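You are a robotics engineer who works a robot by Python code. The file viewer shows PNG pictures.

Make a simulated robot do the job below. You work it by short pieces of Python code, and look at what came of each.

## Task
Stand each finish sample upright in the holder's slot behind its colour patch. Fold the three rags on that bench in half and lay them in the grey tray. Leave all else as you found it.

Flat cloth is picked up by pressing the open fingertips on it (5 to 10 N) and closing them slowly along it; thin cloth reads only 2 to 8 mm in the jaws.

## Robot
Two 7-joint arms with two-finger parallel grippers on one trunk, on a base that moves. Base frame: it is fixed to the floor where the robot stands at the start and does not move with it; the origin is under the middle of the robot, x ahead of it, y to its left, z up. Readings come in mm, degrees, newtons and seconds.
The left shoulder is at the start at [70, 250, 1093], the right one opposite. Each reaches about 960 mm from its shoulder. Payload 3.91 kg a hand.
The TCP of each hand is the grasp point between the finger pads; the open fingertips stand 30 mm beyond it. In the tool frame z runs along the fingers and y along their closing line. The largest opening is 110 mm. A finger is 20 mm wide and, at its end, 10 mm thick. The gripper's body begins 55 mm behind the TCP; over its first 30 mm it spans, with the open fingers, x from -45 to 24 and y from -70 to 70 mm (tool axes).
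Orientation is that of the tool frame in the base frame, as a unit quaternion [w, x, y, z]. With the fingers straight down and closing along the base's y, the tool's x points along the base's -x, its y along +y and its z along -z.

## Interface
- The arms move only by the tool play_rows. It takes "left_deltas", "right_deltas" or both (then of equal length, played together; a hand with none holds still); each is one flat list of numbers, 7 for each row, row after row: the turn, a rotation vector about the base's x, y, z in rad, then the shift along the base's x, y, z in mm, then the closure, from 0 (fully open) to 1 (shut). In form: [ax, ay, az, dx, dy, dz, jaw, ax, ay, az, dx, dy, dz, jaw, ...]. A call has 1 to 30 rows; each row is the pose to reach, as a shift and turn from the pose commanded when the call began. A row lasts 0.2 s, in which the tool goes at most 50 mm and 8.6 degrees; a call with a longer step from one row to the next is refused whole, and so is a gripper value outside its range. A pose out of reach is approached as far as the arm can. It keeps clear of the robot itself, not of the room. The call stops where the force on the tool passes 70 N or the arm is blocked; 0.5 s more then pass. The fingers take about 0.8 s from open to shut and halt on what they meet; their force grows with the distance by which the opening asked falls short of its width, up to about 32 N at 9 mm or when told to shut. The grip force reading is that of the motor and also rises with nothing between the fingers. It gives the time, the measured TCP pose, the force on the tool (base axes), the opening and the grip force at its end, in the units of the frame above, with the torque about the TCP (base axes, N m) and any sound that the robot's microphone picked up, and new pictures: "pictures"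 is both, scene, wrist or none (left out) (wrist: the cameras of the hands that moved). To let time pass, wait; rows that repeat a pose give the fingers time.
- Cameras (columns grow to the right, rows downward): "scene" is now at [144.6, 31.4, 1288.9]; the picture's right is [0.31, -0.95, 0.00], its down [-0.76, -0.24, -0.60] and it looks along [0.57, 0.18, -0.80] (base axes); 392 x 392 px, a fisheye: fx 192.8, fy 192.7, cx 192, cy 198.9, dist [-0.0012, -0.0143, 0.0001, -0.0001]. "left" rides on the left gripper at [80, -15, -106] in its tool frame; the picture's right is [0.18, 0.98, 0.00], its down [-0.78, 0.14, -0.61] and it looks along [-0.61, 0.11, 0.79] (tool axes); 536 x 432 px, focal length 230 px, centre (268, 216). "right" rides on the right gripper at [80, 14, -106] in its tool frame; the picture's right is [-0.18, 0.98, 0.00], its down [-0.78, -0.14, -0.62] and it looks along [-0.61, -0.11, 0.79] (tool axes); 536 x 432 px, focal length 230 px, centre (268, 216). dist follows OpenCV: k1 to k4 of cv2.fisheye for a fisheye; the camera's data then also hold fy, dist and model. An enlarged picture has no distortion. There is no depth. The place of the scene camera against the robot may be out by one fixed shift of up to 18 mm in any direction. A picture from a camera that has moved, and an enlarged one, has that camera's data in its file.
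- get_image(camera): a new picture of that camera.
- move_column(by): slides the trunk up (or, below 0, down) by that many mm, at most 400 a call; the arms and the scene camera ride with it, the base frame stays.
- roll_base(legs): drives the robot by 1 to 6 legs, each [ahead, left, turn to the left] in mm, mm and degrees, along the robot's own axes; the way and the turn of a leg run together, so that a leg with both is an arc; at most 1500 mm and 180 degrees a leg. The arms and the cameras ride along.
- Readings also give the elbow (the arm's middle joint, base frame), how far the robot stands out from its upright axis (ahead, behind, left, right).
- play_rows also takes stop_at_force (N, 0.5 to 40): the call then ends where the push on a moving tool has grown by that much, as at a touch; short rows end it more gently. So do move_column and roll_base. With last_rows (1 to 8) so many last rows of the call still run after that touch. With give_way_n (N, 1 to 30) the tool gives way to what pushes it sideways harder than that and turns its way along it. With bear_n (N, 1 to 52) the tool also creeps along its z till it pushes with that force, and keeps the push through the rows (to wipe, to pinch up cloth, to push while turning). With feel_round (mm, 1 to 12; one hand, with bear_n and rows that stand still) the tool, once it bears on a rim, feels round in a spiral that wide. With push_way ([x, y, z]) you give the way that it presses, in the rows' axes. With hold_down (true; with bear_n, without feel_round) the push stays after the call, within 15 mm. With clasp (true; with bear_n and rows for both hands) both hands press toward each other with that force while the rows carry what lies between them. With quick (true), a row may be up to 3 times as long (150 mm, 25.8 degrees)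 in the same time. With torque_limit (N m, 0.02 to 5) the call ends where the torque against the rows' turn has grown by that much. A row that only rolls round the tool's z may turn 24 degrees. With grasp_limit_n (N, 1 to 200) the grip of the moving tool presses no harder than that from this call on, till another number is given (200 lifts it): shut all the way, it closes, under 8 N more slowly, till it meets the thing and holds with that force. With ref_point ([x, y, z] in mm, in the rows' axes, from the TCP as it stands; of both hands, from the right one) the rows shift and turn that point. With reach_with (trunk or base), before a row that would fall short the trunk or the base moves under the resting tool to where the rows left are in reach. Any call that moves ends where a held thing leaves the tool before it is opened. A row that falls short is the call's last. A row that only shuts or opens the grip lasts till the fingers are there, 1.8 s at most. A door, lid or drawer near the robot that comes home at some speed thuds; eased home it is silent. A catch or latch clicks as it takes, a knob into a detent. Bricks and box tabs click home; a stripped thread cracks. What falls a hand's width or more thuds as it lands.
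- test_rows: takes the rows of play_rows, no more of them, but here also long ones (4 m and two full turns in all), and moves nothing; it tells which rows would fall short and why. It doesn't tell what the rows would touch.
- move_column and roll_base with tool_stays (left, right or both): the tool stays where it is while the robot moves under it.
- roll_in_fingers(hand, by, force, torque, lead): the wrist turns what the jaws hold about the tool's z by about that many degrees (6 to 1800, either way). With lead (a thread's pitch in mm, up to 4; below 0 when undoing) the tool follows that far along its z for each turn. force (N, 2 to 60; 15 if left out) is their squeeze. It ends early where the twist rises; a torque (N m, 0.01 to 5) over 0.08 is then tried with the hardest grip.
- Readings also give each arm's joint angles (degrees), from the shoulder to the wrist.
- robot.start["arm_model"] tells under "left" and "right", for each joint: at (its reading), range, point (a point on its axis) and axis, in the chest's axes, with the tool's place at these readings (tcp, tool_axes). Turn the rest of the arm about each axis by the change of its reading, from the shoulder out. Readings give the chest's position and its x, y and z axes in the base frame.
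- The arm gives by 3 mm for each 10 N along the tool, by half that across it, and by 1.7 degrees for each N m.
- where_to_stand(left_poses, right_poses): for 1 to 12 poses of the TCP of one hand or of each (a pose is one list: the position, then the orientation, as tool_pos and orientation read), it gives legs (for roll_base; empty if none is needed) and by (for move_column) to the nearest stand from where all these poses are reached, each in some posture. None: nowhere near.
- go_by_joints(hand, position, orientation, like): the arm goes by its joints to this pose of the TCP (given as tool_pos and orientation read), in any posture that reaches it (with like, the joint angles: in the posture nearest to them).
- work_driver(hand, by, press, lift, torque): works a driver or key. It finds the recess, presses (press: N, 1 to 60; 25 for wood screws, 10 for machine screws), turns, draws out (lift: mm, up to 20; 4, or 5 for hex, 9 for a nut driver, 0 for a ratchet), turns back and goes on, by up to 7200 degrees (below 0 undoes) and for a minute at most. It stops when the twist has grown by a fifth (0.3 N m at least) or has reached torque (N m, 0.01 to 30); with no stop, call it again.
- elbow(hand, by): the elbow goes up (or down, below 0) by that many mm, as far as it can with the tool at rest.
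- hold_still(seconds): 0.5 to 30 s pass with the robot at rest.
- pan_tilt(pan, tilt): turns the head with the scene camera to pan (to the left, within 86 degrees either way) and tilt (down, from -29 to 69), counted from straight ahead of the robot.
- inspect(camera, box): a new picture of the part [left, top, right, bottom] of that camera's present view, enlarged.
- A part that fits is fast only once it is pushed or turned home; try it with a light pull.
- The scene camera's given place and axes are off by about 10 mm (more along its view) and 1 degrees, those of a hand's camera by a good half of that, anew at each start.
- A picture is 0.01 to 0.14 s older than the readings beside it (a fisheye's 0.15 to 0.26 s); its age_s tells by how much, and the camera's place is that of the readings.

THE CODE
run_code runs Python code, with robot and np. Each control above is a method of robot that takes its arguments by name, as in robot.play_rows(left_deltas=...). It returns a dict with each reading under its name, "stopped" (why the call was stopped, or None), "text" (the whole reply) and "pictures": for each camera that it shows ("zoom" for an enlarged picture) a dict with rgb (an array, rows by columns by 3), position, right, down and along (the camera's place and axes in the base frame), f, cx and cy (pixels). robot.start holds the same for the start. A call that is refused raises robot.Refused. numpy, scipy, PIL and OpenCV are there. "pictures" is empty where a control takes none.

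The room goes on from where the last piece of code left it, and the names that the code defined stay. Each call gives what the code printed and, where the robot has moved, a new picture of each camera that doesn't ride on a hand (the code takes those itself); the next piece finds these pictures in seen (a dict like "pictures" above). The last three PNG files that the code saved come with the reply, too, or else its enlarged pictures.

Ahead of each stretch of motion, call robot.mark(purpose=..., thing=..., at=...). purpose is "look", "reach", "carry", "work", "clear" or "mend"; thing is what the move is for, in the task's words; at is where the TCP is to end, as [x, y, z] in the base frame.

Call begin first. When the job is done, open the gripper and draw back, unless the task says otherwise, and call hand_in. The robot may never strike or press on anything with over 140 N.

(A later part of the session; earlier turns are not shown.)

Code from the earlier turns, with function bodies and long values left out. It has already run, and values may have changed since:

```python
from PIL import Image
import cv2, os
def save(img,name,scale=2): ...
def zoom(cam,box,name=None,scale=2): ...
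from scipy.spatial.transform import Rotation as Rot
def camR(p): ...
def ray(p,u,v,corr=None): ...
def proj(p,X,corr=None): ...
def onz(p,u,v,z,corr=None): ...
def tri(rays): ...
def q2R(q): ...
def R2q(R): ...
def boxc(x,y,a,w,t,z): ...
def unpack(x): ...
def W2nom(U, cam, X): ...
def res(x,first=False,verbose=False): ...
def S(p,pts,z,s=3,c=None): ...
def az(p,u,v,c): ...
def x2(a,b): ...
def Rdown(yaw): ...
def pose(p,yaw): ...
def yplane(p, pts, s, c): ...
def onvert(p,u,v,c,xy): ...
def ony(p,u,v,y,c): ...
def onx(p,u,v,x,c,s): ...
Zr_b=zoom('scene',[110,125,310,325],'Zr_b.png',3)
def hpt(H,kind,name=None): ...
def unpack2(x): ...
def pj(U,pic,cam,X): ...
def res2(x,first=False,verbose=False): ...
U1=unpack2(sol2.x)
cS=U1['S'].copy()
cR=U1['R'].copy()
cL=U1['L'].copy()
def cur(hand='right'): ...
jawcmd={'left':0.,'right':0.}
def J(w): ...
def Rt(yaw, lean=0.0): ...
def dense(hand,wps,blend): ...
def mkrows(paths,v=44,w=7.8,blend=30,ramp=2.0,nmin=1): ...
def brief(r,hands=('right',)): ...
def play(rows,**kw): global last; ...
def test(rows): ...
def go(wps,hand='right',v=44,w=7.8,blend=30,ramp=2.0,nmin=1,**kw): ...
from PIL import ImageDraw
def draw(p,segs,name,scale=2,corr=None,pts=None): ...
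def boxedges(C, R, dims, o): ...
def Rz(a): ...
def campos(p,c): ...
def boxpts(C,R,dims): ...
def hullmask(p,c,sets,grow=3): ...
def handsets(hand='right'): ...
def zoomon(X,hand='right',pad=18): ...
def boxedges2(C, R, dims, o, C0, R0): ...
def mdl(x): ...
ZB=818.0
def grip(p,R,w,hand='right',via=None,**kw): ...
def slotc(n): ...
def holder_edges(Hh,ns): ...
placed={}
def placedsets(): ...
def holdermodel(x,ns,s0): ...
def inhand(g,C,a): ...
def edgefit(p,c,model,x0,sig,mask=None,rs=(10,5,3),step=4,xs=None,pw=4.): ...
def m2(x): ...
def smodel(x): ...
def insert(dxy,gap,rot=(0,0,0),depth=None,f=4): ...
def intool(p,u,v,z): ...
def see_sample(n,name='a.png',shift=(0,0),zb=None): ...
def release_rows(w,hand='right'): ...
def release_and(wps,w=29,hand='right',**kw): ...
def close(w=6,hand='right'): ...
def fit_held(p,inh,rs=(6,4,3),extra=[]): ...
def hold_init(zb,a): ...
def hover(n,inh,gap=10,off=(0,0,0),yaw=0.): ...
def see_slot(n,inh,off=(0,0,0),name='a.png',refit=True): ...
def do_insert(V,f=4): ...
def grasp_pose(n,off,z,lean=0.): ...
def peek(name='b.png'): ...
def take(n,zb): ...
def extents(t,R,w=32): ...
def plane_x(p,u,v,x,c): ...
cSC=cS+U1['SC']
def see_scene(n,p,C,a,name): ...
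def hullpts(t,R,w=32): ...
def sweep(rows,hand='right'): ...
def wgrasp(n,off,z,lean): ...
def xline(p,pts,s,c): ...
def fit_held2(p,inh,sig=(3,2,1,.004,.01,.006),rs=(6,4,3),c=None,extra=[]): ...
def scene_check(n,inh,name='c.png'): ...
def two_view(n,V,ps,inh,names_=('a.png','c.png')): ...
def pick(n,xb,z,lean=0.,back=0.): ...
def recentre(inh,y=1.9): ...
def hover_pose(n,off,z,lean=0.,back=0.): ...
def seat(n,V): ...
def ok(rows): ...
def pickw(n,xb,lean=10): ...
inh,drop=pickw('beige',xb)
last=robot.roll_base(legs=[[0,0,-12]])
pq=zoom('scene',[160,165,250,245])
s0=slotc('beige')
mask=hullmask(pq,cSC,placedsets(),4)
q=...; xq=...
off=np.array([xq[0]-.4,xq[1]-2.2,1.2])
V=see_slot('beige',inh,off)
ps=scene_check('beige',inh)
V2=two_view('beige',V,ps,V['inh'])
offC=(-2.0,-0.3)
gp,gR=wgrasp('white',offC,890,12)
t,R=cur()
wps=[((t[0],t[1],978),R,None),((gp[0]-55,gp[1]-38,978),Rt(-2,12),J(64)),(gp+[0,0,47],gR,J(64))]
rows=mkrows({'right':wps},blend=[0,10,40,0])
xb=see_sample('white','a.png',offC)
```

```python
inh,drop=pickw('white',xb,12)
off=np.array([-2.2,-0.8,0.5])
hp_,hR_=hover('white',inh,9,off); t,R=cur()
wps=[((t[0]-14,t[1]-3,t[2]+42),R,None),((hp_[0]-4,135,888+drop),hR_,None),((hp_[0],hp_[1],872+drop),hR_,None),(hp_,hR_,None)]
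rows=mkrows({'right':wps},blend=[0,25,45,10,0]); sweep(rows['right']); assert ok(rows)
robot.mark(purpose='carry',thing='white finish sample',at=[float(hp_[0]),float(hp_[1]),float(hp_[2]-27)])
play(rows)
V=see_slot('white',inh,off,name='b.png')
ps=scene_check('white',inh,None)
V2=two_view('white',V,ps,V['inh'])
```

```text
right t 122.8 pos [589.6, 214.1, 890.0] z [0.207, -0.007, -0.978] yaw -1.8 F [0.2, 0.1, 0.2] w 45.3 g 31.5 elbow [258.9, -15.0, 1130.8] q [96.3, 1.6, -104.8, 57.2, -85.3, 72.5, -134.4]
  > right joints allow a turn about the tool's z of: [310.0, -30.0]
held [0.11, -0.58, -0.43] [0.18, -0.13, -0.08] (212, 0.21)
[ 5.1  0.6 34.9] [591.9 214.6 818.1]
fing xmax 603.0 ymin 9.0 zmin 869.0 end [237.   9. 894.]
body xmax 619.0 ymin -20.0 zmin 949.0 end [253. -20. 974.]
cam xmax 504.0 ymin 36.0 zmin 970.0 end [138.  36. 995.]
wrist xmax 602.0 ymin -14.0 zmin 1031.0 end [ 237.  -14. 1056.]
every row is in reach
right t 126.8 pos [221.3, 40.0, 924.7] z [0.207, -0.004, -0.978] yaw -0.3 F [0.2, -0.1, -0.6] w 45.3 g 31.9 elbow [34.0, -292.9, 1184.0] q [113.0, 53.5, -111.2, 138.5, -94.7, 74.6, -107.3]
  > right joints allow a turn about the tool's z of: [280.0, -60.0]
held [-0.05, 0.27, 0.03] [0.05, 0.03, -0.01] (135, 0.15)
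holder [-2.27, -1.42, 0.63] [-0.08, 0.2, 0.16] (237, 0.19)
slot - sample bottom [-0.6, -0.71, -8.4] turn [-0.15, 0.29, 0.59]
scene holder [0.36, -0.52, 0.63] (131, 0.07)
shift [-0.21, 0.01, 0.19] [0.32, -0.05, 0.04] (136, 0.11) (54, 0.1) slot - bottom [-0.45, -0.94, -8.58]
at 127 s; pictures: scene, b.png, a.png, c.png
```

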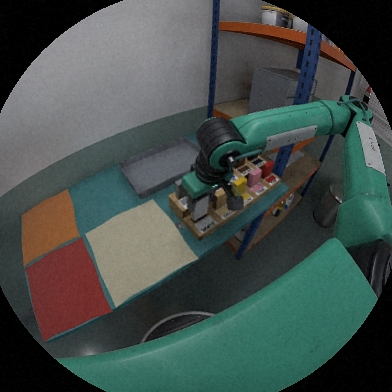

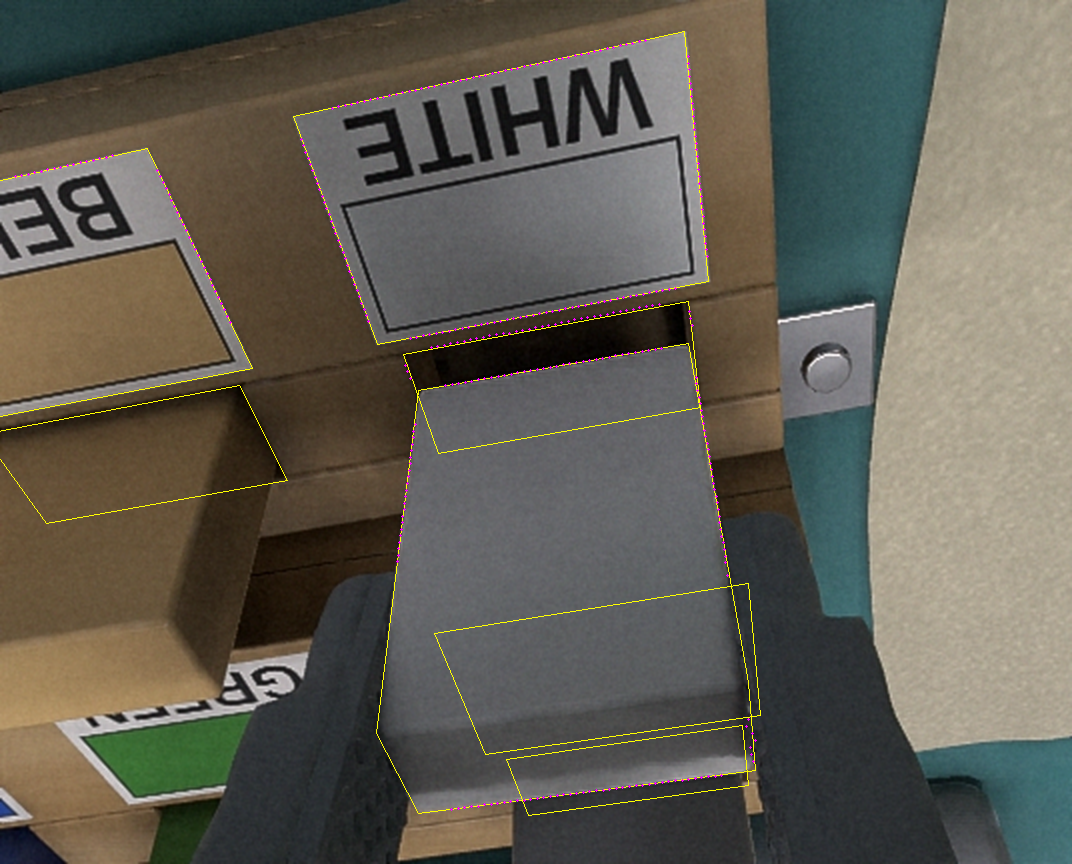

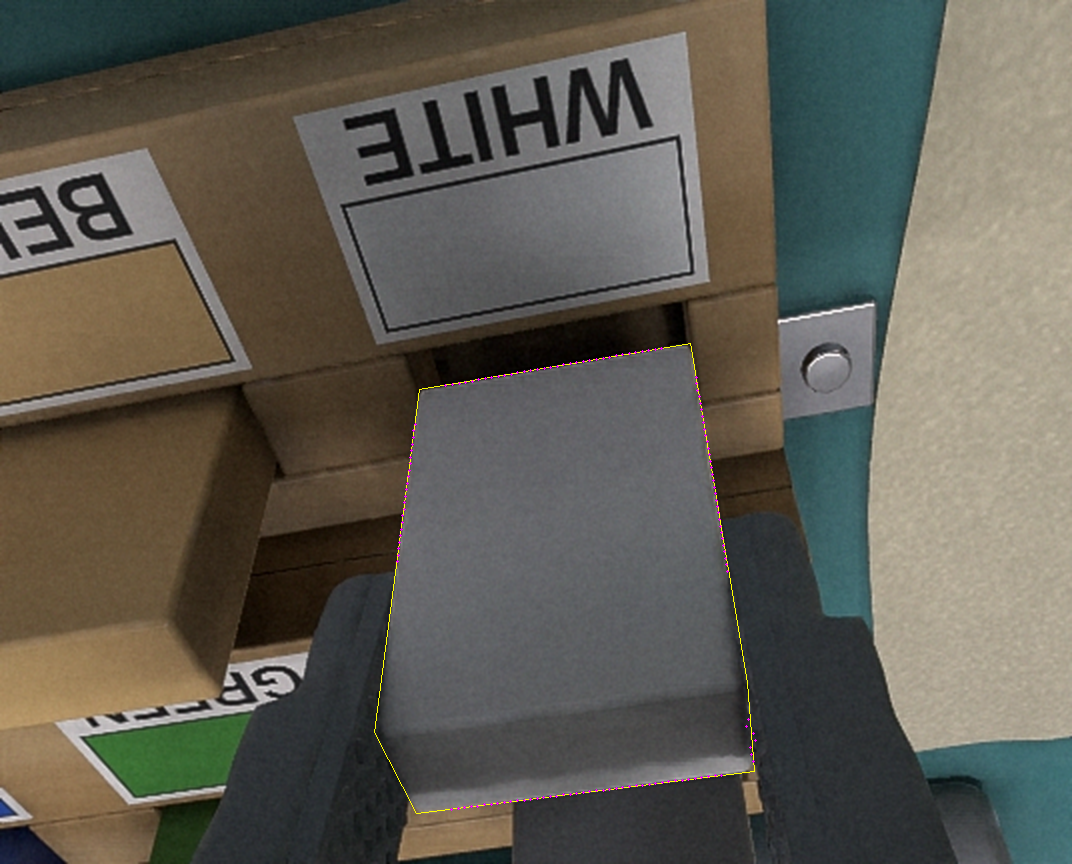

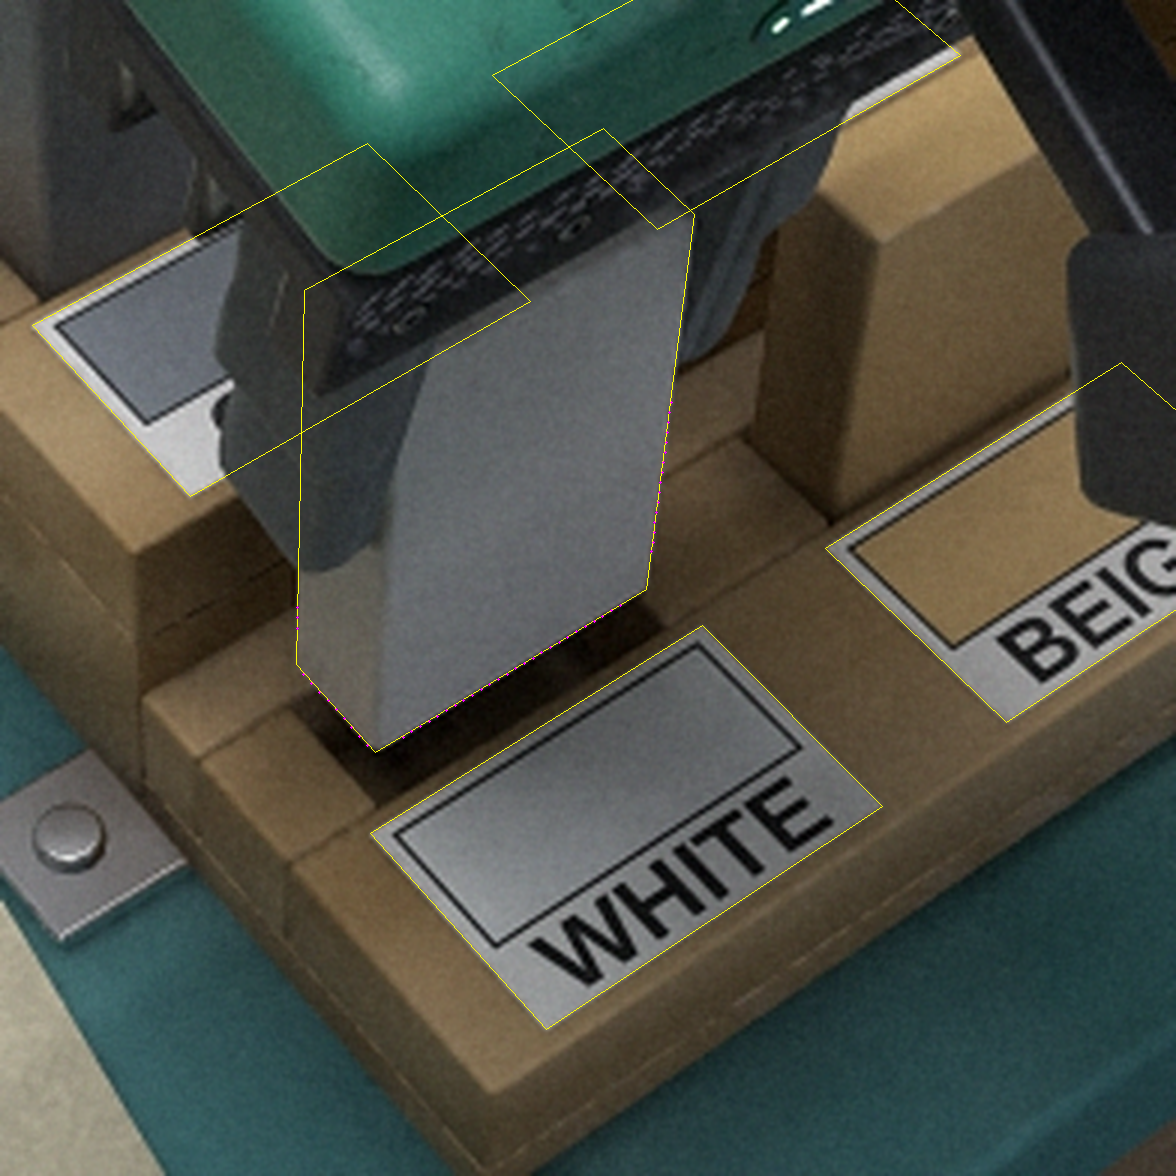

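```python
V2['rel'][0]=-0.3
seat('white',V2)
def topview(p,c,x0,x1,y0,y1,z,name,res=2.0,grid=50):
    # up = +x, left = +y
    xs=np.arange(x1,x0,-1/res); ys=np.arange(y1,y0,-1/res); X,Y=np.meshgrid(xs,ys,indexing='ij')
    q=proj(p,np.stack([X.ravel(),Y.ravel(),np.full(X.size,z)],1),c)-.5
    img=cv2.remap(p['rgb'],q[:,0].reshape(X.shape).astype(np.float32),q[:,1].reshape(X.shape).astype(np.float32),cv2.INTER_CUBIC)
    im=Image.fromarray(img); d=ImageDraw.Draw(im)
    for x in range(int(np.ceil(x0/grid))*grid,int(x1)+1,grid):
        for y in range(int(np.ceil(y0/grid))*grid,int(y1)+1,grid):
            u,v=(y1-y)*res,(x1-x)*res; d.line([u-3,v,u+3,v],fill=(255,255,0)); d.line([u,v-3,u,v+3],fill=(255,255,0))
        d.text((2,(x1-x)*res-5),str(x),fill=(255,255,255))
    for y in range(int(np.ceil(y0/grid))*grid,int(y1)+1,grid): d.text(((y1-y)*res-8,2),str(y),fill=(255,255,255))
    if name: im.save(name)
    return img
Zc=zoom('scene',[75,190,210,315]); 
ic=topview(Zc,cSC,110,420,70,390,ZB+1,'a.png',3)
ia=topview(Zr_b,cS+U1['SB'],110,670,70,650,ZB+1,'c.png',2)
```

```text
right t 128.3 pos [220.4, 39.6, 917.6] z [0.207, -0.002, -0.978] yaw -0.2 F [0.1, 0.0, -0.4] w 45.3 g 31.9 elbow [34.9, -294.1, 1179.0] q [112.0, 53.6, -111.6, 138.6, -96.0, 74.3, -107.0]
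STOPPED stopped in row 5 (right hand): the force on the tool changed by as much as was asked; the commanded pose now lies on the row's line, as far along as the tool got
  > right joints allow a turn about the tool's z of: [280.0, -60.0]
  > stopped in row 5 (right hand): the force on the tool changed by as much as was asked; the commanded pose now lies on the row's line, as far along as the tool got
below the rim by -1.5
Traceback (most recent call last):
  File "code65", line 3, in <module>
    seat('white',V2)
    ~~~~^^^^^^^^^^^^
  File "code51", line 6, in seat
    assert dep>14
           ^^^^^^
AssertionError
at 128 s; pictures: scene, b.png
```

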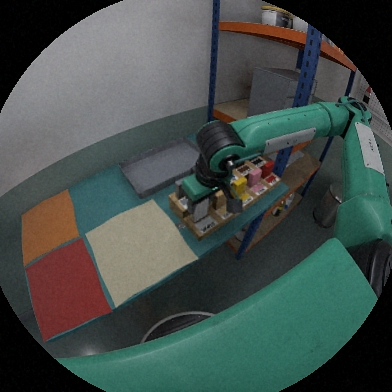

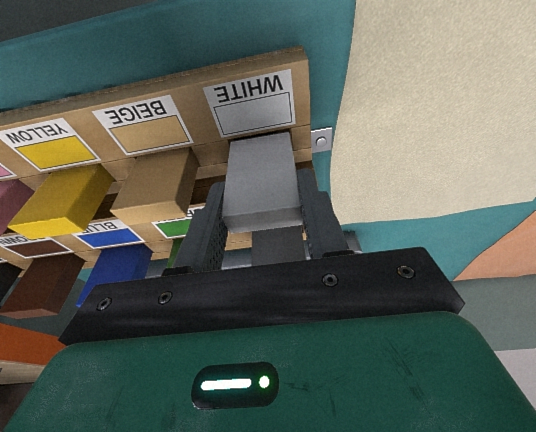

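```python
V=see_slot('white',V['inh'],off,name=None if False else 'b.png')
ps=scene_check('white',V['inh'],None)
V2=two_view('white',V,ps,V['inh'],('x1.png','x2.png'))
pc=zoom('right',[215,110,310,165],'a.png',2)
P=robot.get_image(camera='scene')['pictures']['scene']; q=proj(P,slotc('white'),cSC)[0]
pd=zoom('scene',[q[0]-16,q[1]-16,q[0]+16,q[1]+16],'c.png',3)
Image.open('b.png').save('b2.png')
```

```text
held [0.22, -0.25, -0.01] [0.06, -0.02, -0.0] (140, 0.08)
holder [-2.4, -1.4, 0.7] [-0.08, 0.2, 0.16] (225, 0.16)
slot - sample bottom [-0.08, -0.22, -1.21] turn [-0.32, 0.3, 0.58]
scene holder [0.54, -0.59, 0.7] (103, 0.06)
shift [0.34, 0.02, -0.37] [0.38, 0.28, 0.17] (141, 0.08) (56, 0.07) slot - bottom [-0.25, -0.49, -0.84]
at 128 s; pictures: a.png, c.png, b2.png
```

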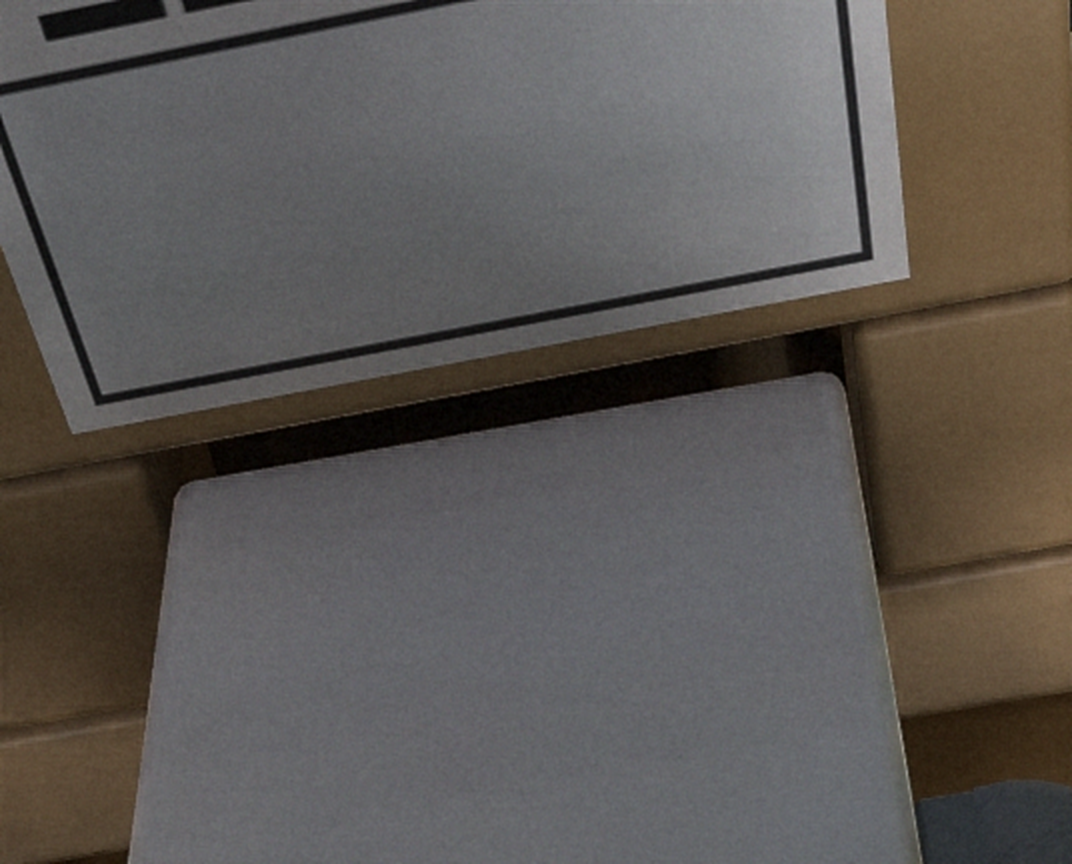

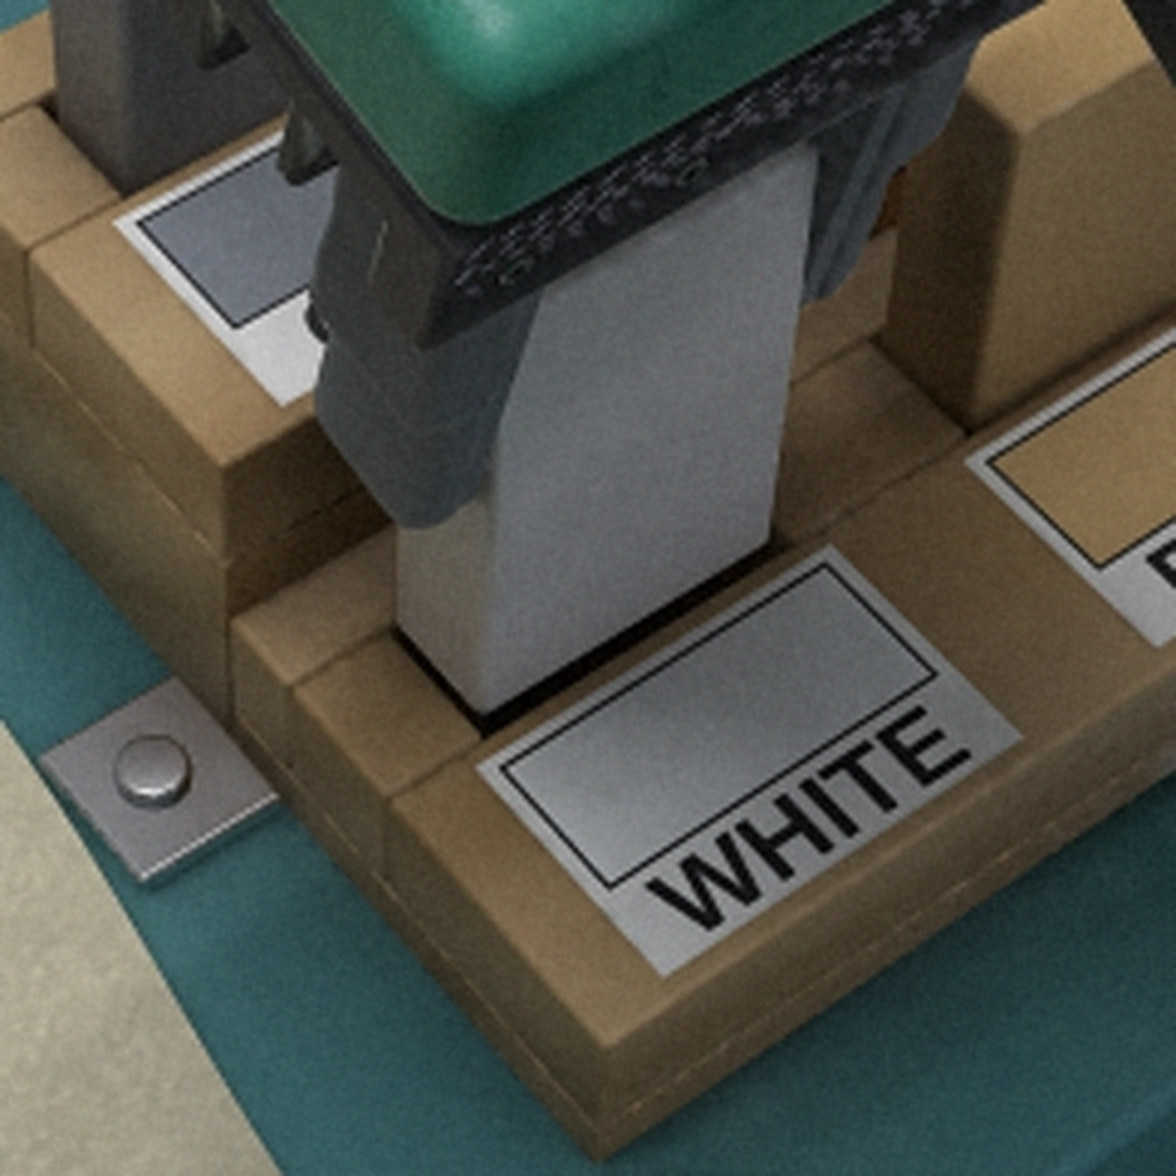

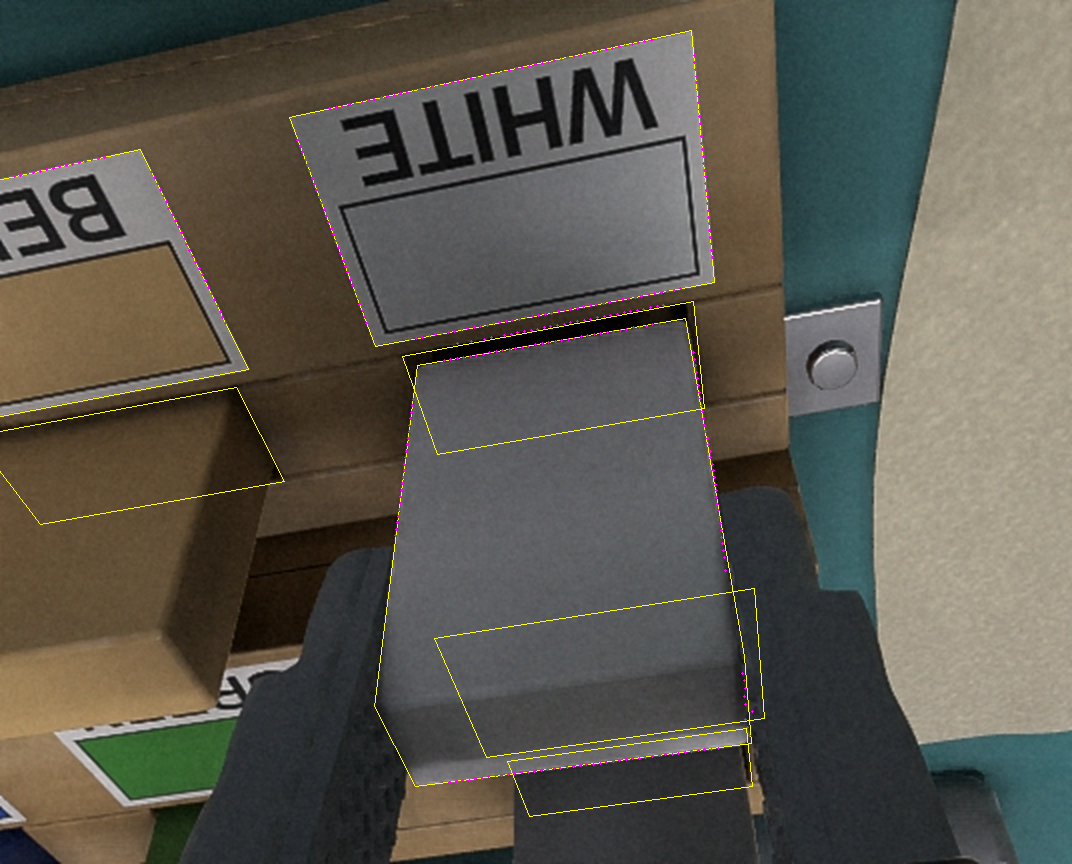

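```python
j=jawcmd['right']; rv=np.radians([0,0,.6]); z0=cur()[0][2]
rows=np.array([np.r_[rv,-.9,-.6,-z,j] for z in [-.3,-.3,1.5,4.5,9,13.5,16.5,18.5,20,21.5]])
robot.mark(purpose='mend',thing='white finish sample',at=[219.5,39.0,899.])
play({'right':rows},stop_at_force=4); print('down by',z0-cur()[0][2])
P=robot.get_image(camera='right')['pictures']['right']; save(P['rgb'],'b.png',1)
def topview(p,c,x0,x1,y0,y1,z,name,res=2.0,grid=50):
    xs=np.arange(x1,x0,-1/res); ys=np.arange(y1,y0,-1/res); X,Y=np.meshgrid(xs,ys,indexing='ij')
    q=proj(p,np.stack([X.ravel(),Y.ravel(),np.full(X.size,z)],1),c)-.5
    img=cv2.remap(p['rgb'],q[:,0].reshape(X.shape).astype(np.float32),q[:,1].reshape(X.shape).astype(np.float32),cv2.INTER_CUBIC)
    im=Image.fromarray(img); d=ImageDraw.Draw(im)
    for x in range(int(np.ceil(x0/grid))*grid,int(x1)+1,grid):
        for y in range(int(np.ceil(y0/grid))*grid,int(y1)+1,grid):
            u,v=(y1-y)*res,(x1-x)*res; d.line([u-3,v,u+3,v],fill=(255,255,0)); d.line([u,v-3,u,v+3],fill=(255,255,0))
        d.text((2,(x1-x)*res-5),str(x),fill=(255,255,255))
    for y in range(int(np.ceil(y0/grid))*grid,int(y1)+1,grid): d.text(((y1-y)*res-8,2),str(y),fill=(255,255,255))
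    if name: im.save(name)
    return img
Zc=zoom('scene',[75,190,210,315])
ic=topview(Zc,cSC,110,420,70,390,ZB+1,'a.png',3)
ia=topview(Zr_b,cS+U1['SB'],110,670,70,650,ZB+1,'c.png',2)
```

```text
right t 131.0 pos [219.3, 39.3, 899.0] z [0.207, -0.001, -0.978] yaw 0.6 F [0.3, 0.0, -0.7] w 45.3 g 32.4 elbow [38.9, -294.3, 1169.0] q [109.5, 53.6, -112.7, 138.8, -99.3, 73.3, -106.8]
STOPPED stopped in row 10 (right hand): the force on the tool changed by as much as was asked; the commanded pose now lies on the row's line, as far along as the tool got
  > right joints allow a turn about the tool's z of: [280.0, -60.0]
  > stopped in row 10 (right hand): the force on the tool changed by as much as was asked; the commanded pose now lies on the row's line, as far along as the tool got
down by 18.600000000000023
at 131 s; pictures: scene, b.png, a.png, c.png
```

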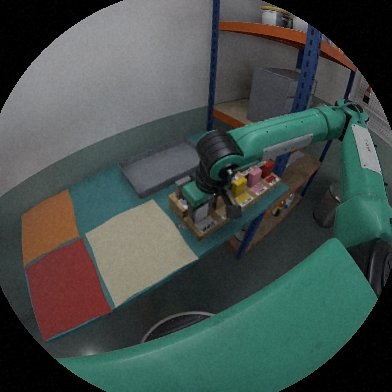

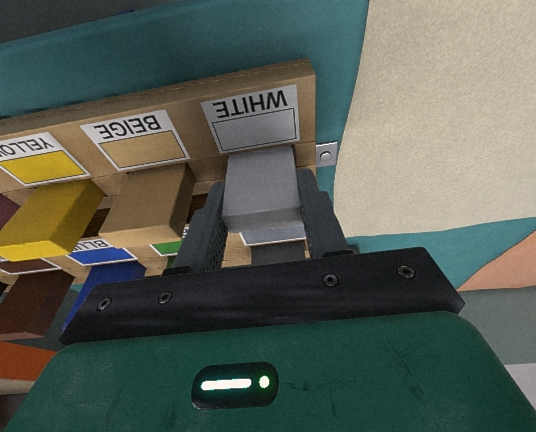

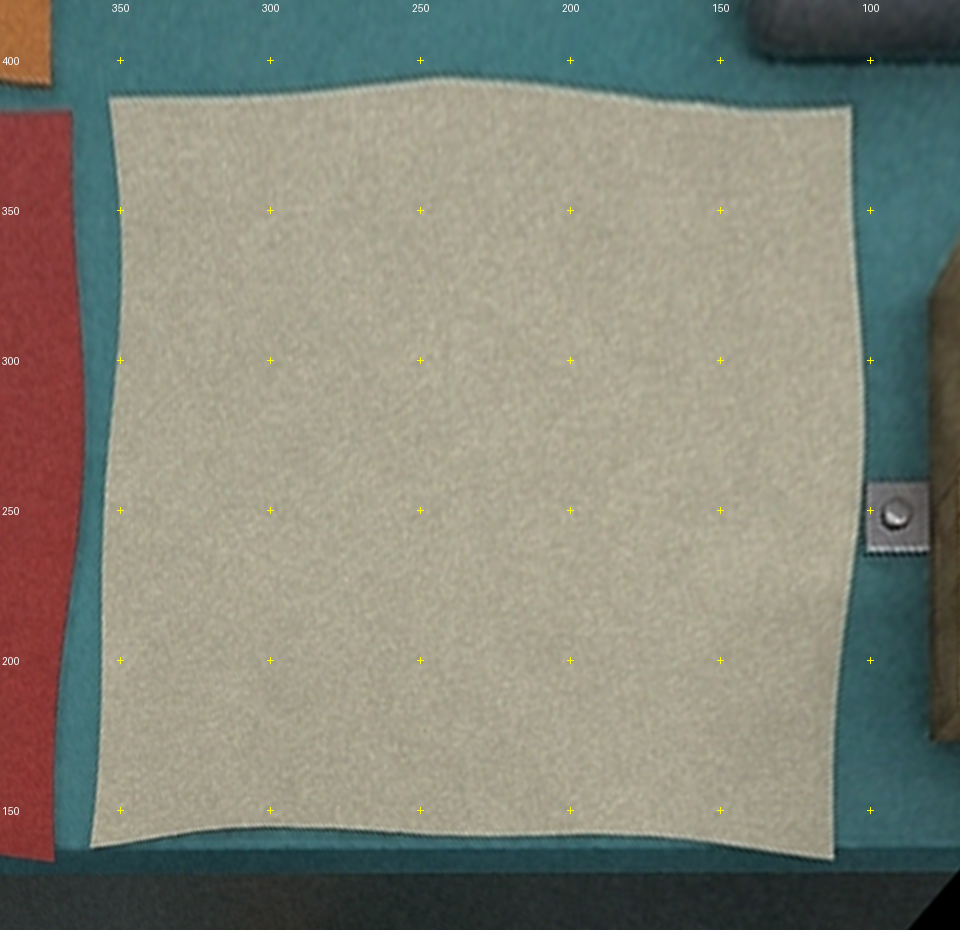

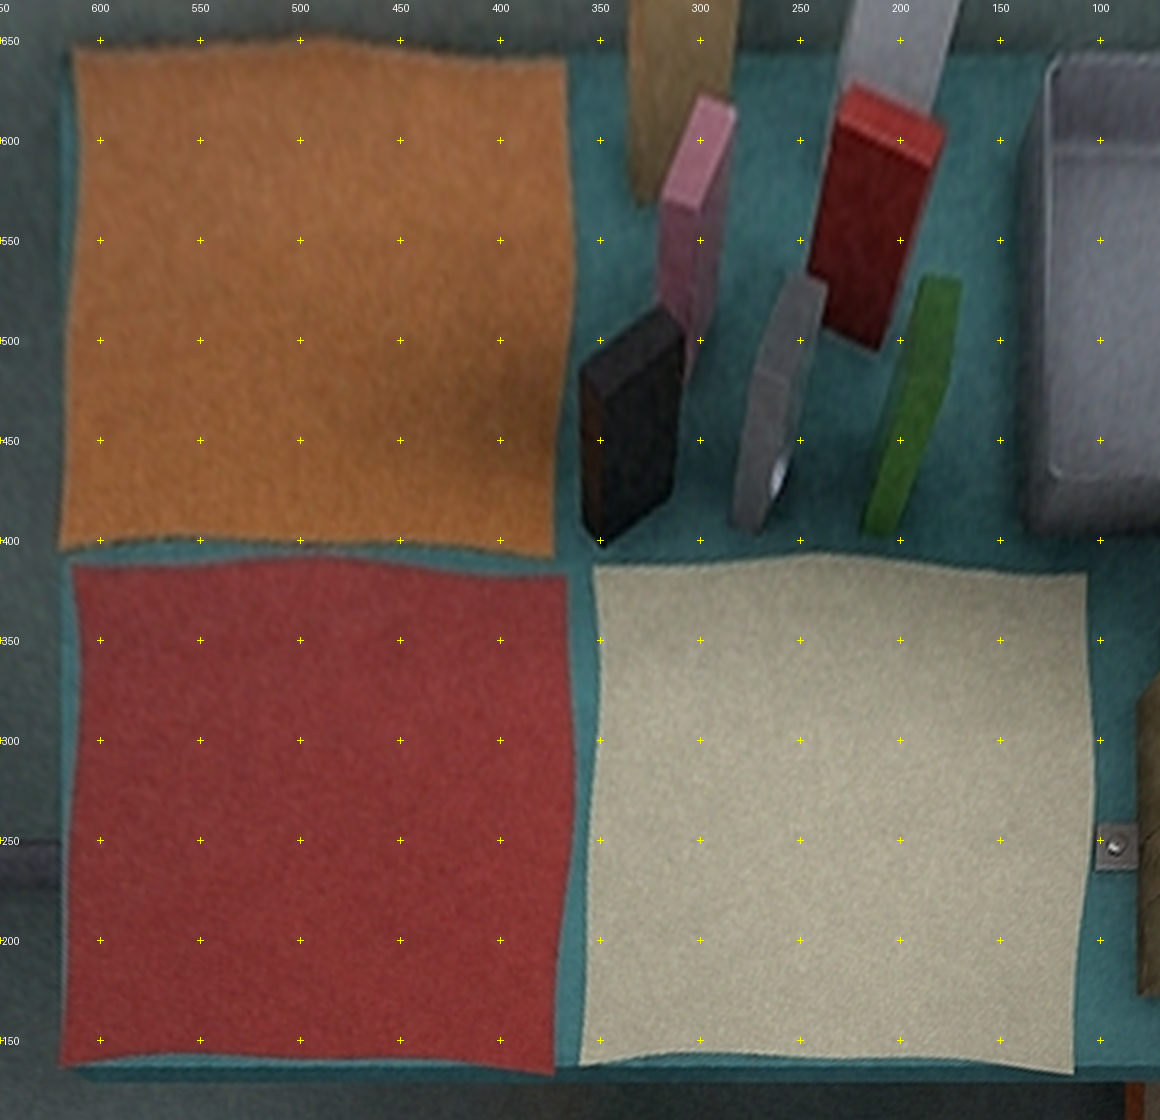

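```python
placed['white']=1
ZP=ZB+1+30   # TCP height with the fingertips on the cloth
t,R=cur(); tl,Rl=cur('left')
jawcmd['right']=J(58)
paths={'right':[((t[0],t[1],976),R,None),((261,130,968),Rt(-70,2),J(46)),((261,130,ZP+8),Rt(-90),J(46))],
       'left':[(tl+(np.array([265,330,985])-tl)*.3,Rt(-35),J(90)),((265,330,975),Rt(-80),J(46)),((265,330,ZP+8),Rt(-90),J(46))]}
rows=mkrows(paths,blend=[0,25,40,0]); print(len(rows['right'])); ok(rows)
t0,R0=cur()
for r_ in rows['right']:
    X=hullpts(t0+r_[3:6],Rot.from_rotvec(r_[:3]).as_matrix()@R0,110*(1-r_[6])); print((t0+r_[3:6]).round(0),np.degrees(r_[2]).round(0),{k:(v[:,0].max().round(0).item(),v[:,1].min().round(0).item(),v[:,2].min().round(0).item()) for k,v in X.items() if k in('fing','body')})
def Rlay(lean): return Rot.from_euler('y',-lean,degrees=True).as_matrix()@Rt(-90)
def pq_(p,R): return [float(v) for v in p]+R2q(R)
print(Rlay(15)[:,2])
print(robot.where_to_stand(left_poses=[pq_((265,330,850),Rt(-90)),pq_((265,590,850),Rt(-90)),pq_((265,590,1000),Rt(-90)),pq_((521,590,850),Rt(-90)),pq_((565,82,1000),Rlay(10)),pq_((450,82,860),Rlay(15))],
  right_poses=[pq_((261,130,850),Rt(-90)),pq_((261,390,850),Rt(-90)),pq_((261,390,1000),Rt(-90)),pq_((517,390,850),Rt(-90)),pq_((565,-118,1000),Rlay(10)),pq_((450,-118,860),Rlay(15))])['text'])
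```

```text
17
every row is in reach
[219.  39. 905.] 0.0 {'fing': (236.0, -5.0, 874.0), 'body': (251.0, -21.0, 954.0)}
[219.  39. 924.] 0.0 {'fing': (236.0, -5.0, 892.0), 'body': (251.0, -21.0, 972.0)}
[219.  39. 948.] 0.0 {'fing': (236.0, -5.0, 917.0), 'body': (251.0, -21.0, 997.0)}
[221.  44. 968.] -3.0 {'fing': (239.0, -0.0, 936.0), 'body': (256.0, -17.0, 1017.0)}
[225.  52. 973.] -10.0 {'fing': (246.0, 7.0, 942.0), 'body': (265.0, -10.0, 1022.0)}
[229.  61. 974.] -17.0 {'fing': (254.0, 17.0, 942.0), 'body': (275.0, -2.0, 1023.0)}
[234.  71. 973.] -24.0 {'fing': (262.0, 28.0, 941.0), 'body': (284.0, 8.0, 1022.0)}
[238.  80. 972.] -32.0 {'fing': (269.0, 39.0, 940.0), 'body': (292.0, 19.0, 1022.0)}
[242.  90. 972.] -39.0 {'fing': (277.0, 51.0, 940.0), 'body': (299.0, 29.0, 1022.0)}
[247.  99. 970.] -47.0 {'fing': (283.0, 63.0, 939.0), 'body': (306.0, 38.0, 1021.0)}
[251. 108. 968.] -54.0 {'fing': (289.0, 76.0, 937.0), 'body': (311.0, 48.0, 1020.0)}
[255. 117. 963.] -61.0 {'fing': (294.0, 88.0, 932.0), 'body': (317.0, 58.0, 1016.0)}
[258. 124. 954.] -69.0 {'fing': (298.0, 100.0, 923.0), 'body': (322.0, 67.0, 1007.0)}
[261. 130. 935.] -76.0 {'fing': (300.0, 110.0, 905.0), 'body': (325.0, 76.0, 989.0)}
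[261. 130. 897.] -83.0 {'fing': (300.0, 114.0, 866.0), 'body': (323.0, 80.0, 951.0)}
[261. 130. 867.] -88.0 {'fing': (299.0, 118.0, 837.0), 'body': (322.0, 83.0, 922.0)}
[261. 130. 857.] -90.0 {'fing': (299.0, 119.0, 827.0), 'body': (321.0, 84.0, 912.0)}
[ 0.3  0.  -1. ]
legs: [[150.0, -150.0, 0.0], [0.0, 0.0, 15.0]]
by: 100.0
at 131 s; pictures: scene
```

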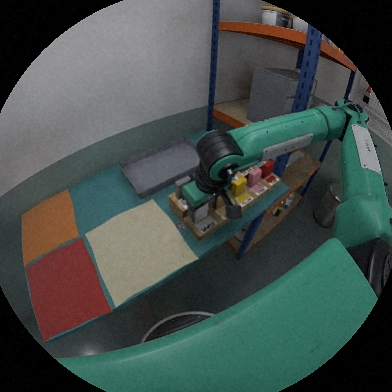

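```python
def wts(hand,p,R): print(hand,p,robot.where_to_stand(**{hand+'_poses':[pq_(p,R)]})['text'].replace('\n',' '))
for p,R in [((265,330,850),Rt(-90)),((265,330,1000),Rt(-90)),((265,590,850),Rt(-90)),((265,590,920),Rt(-90)),((265,590,1000),Rt(-90)),((521,590,850),Rt(-90)),((521,590,1000),Rt(-90)),((565,82,1000),Rlay(10)),((555,82,985),Rlay(15)),((555,82,985),Rlay(25)),((450,82,860),Rlay(15))]: wts('left',p,R)
for p,R in [((261,130,850),Rt(-90)),((261,390,850),Rt(-90)),((261,390,1000),Rt(-90)),((517,390,850),Rt(-90)),((517,390,1000),Rt(-90)),((565,-118,1000),Rlay(10)),((555,-118,985),Rlay(20)),((450,-118,860),Rlay(15))]: wts('right',p,R)
```

```text
left (265, 330, 850) legs: [] by: 0.0
left (265, 330, 1000) legs: [] by: 0.0
left (265, 590, 850) legs: [] by: 0.0
left (265, 590, 920) legs: [] by: 0.0
left (265, 590, 1000) legs: [] by: 0.0
left (521, 590, 850) legs: [] by: 0.0
left (521, 590, 1000) legs: [] by: 0.0
left (565, 82, 1000) legs: [[150.0, 0.0, 0.0]] by: 0.0
left (555, 82, 985) legs: [[75.0, -75.0, 0.0]] by: 0.0
left (555, 82, 985) legs: [[75.0, -75.0, 0.0]] by: 0.0
left (450, 82, 860) legs: [[75.0, 0.0, 0.0]] by: 0.0
right (261, 130, 850) legs: [] by: 0.0
right (261, 390, 850) legs: [] by: 0.0
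right (261, 390, 1000) legs: [] by: 0.0
right (517, 390, 850) legs: [[150.0, 75.0, 0.0]] by: 0.0
right (517, 390, 1000) legs: [[75.0, 150.0, 0.0]] by: 0.0
right (565, -118, 1000) legs: [[75.0, 0.0, 0.0]] by: 0.0
right (555, -118, 985) legs: [[75.0, 0.0, 0.0]] by: 0.0
right (450, -118, 860) legs: [] by: 0.0
at 131 s; pictures: scene
```

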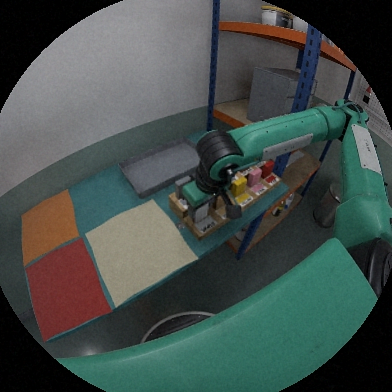

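```python
def longtest(paths):
    a={}
    for h,wps in paths.items():
        p0,R0=cur(h); a[h+'_deltas']=[float(v) for p,R in wps for v in np.r_[Rot.from_matrix(R@R0.T).as_rotvec(),np.array(p)-p0,0.5]]
    print(robot.test_rows(**a)['text'])
V90=Rt(-90)
longtest({'right':[((261,130,976),V90),((261,130,850),V90),((261,130,1000),V90),((480,60,1000),V90),((555,-118,990),Rlay(15)),((450,-118,860),Rlay(15))],
          'left':[((265,330,976),V90),((265,330,850),V90),((265,330,1000),V90),((480,260,1000),V90),((555,82,990),Rlay(15)),((450,82,860),Rlay(15))]})
longtest({'right':[((261,130,976),V90),((517,390,950),V90),((517,390,850),V90),((517,390,1000),V90)]})
am=robot.start['arm_model']
def fk(hand,q,chest=None):
    m=am[hand]; T=np.eye(4); pts=[]
    for i in range(7):
        ax=np.array(m['axis'][i]); ax/=np.linalg.norm(ax); p=np.array(m['point'][i]); pts.append((T@np.r_[p,1])[:3])
        Ri=Rot.from_rotvec(ax*np.radians(q[i]-m['at'][i])).as_matrix(); A=np.eye(4); A[:3,:3]=Ri; A[:3,3]=p-Ri@p; T=T@A
    cp,cA=chest if chest else (np.array(last['chest position']),np.array(last['chest axes']).T)
    return cp+cA@(T@np.r_[m['tcp'],1])[:3],cA@T[:3,:3]@np.array(m['tool_axes']).T,np.array([cp+cA@p for p in pts])
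for h in('right','left'):
    p,R,pts=fk(h,last[h+'_joint angles']); print(h,p,last[h+'_tool_pos']); print(pts)
for j4 in (2,20,40,57,90,138,144):
    q=list(am['right']['at']); q[3]=j4; pts=fk('right',q)[2]; print(j4,np.linalg.norm(pts[5]-pts[1]).round(0))
```

```text
every row is in reach
every row is in reach
right [215.7  38.6 900.3] [219.3, 39.3, 899.0]
[[-117.4  132.9 1091.5]
 [-133.1   59.  1091.5]
 [ -87.5  -49.4 1115.2]
 [  37.4 -295.2 1168.2]
 [  94.6 -192.7 1142.5]
 [ 175.9   38.6 1086.1]
 [ 187.4   38.6 1032.3]]
left [ 438.6  715.5 1063.4] [443.0, 716.5, 1060.0]
[[ -45.   474.1 1092. ]
 [ -29.3  548.1 1092. ]
 [  13.2  658.  1114.6]
 [ 130.1  906.8 1172.3]
 [ 235.3  856.8 1201.4]
 [ 437.1  715.7 1253.4]
 [ 437.6  715.7 1198.4]]
2 771.0
20 765.0
40 737.0
57 696.0
90 573.0
138 315.0
144 278.0
at 131 s; pictures: scene
```

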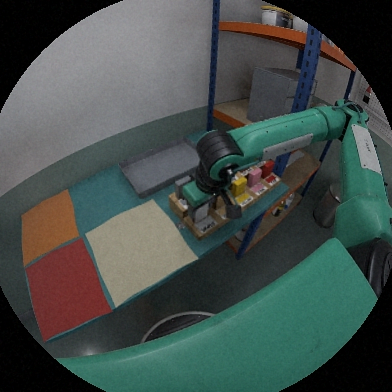

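```python
robot.mark(purpose='reach',thing='cream rag',at=[261,130,float(ZP)])
rows2={'right':np.vstack([release_rows(58),rows['right']]),'left':np.vstack([[0,0,0,0,0,0,0],rows['left']])}
play(rows2)
PL=robot.get_image(camera='left')['pictures']['left']; PR=robot.get_image(camera='right')['pictures']['right']
save(PL['rgb'],'a.png'); save(PR['rgb'],'b.png')
```

```text
right t 135.9 pos [261.3, 129.2, 856.8] z [0.001, -0.001, -1.0] yaw -90.0 F [0.6, -0.1, 0.0] w 46.2 g 0.0 elbow [159.0, -199.1, 1186.2] q [106.9, 31.4, -116.0, 123.9, -87.4, 68.2, -13.2]
left t 135.9 pos [264.1, 329.6, 859.0] z [0.001, -0.001, -1.0] yaw -89.8 F [-0.2, -0.3, 0.4] w 46.7 g 0.0 elbow [338.0, 653.0, 1216.8] q [111.9, 28.8, -120.4, 129.8, 92.8, -63.2, 17.4]
  > left joints allow a turn about the tool's z of: [180.0, -160.0]
  > right joints allow a turn about the tool's z of: [190.0, -150.0]
at 136 s; pictures: scene, a.png, b.png
```

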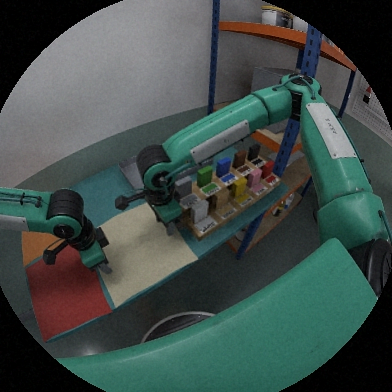

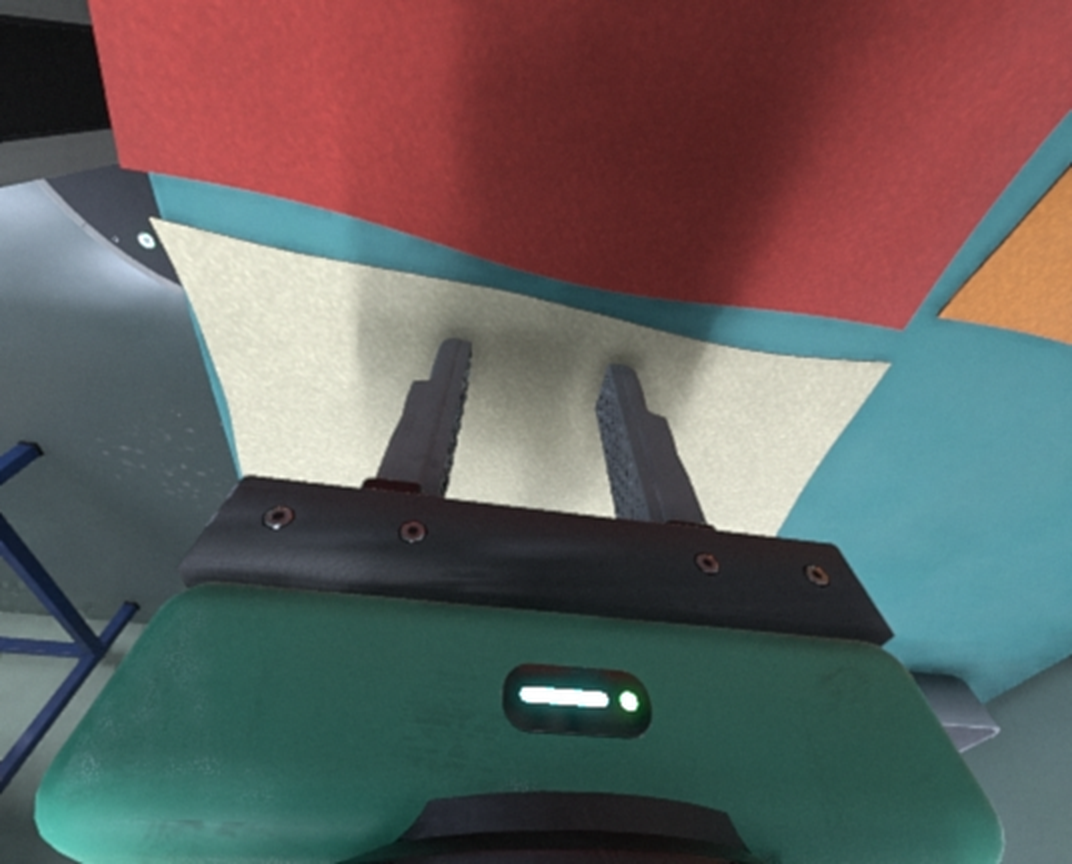

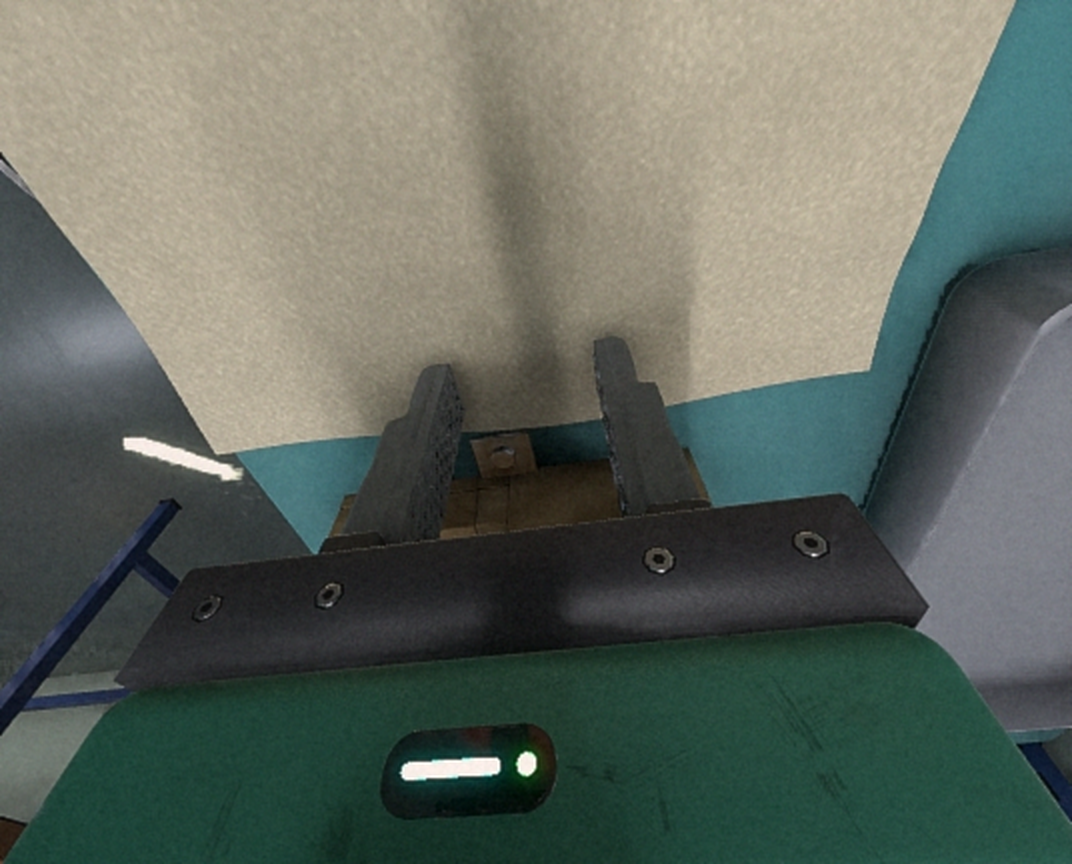

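```python
def midcheck(P,c,hand,corners,tips,z=ZB+1):
    t,R=cur(hand); C=S(P,corners,z,2,c); T=S(P,tips,t[2]-30,2,c)
    print(hand,'corners',C[:,:2].round(1).tolist(),'len',np.linalg.norm(C[0]-C[1]).round(1),'mid',C.mean(0)[:2],'tips',T[:,:2].round(1).tolist(),'jaw mid',T.mean(0)[:2],'tcp',t,'dx',(C.mean(0)-T.mean(0))[0].round(1))
midcheck(PL,cL,'left',[(149,216),(891,364)],[(471,342),(612,364)])
midcheck(PR,cR,'right',[(216,454),(872,371)],[(447,364),(594,341)])
print(S(PR,[(970,265),(943,296),(1040,325)],ZB+1,2,cR))
```

```text
left corners [[138.8, 357.9], [394.5, 350.5]] len 255.8 mid [266.7 354.2] tips [[238.9, 337.9], [288.0, 337.9]] jaw mid [263.4 337.9] tcp [264.1 329.6 859. ] dx 3.2
right corners [[132.7, 110.1], [383.1, 104.2]] len 250.5 mid [257.9 107.1] tips [[238.6, 137.7], [286.9, 137.5]] jaw mid [262.7 137.6] tcp [261.3 129.2 856.8] dx -4.8
[[402.1 138.6 819. ]
 [397.7 129.5 819. ]
 [433.2 113.  819. ]]
at 136 s; pictures: none, as the robot has not moved
```

```python
robot.mark(purpose='work',thing='cream rag',at=[257.3,129.,849.])
def press(dl,dr,n=5,f=7):
    j=J(46); return play({'left':np.array([[0,0,0,*dl,j]]*n),'right':np.array([[0,0,0,*dr,j]]*n)},bear_n=f)
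press((2.1,0,-3),(-4,0,-3),6)
```

```text
left t 137.3 pos [265.9, 329.1, 852.4] z [0.006, 0.0, -1.0] yaw -90.0 F [0.0, 0.0, 8.0] w 44.3 g 2.1 elbow [340.0, 651.1, 1211.9] q [111.1, 28.6, -120.9, 129.3, 91.7, -62.9, 17.4]
right t 137.3 pos [256.9, 129.0, 849.4] z [-0.001, -0.004, -1.0] yaw -90.0 F [0.8, -0.8, 7.3] w 46.2 g 0.0 elbow [160.1, -199.0, 1181.0] q [106.2, 31.3, -116.5, 124.3, -88.4, 67.9, -12.5]
  > left joints allow a turn about the tool's z of: [180.0, -160.0]
  > right joints allow a turn about the tool's z of: [180.0, -160.0]
at 137 s; pictures: scene
```

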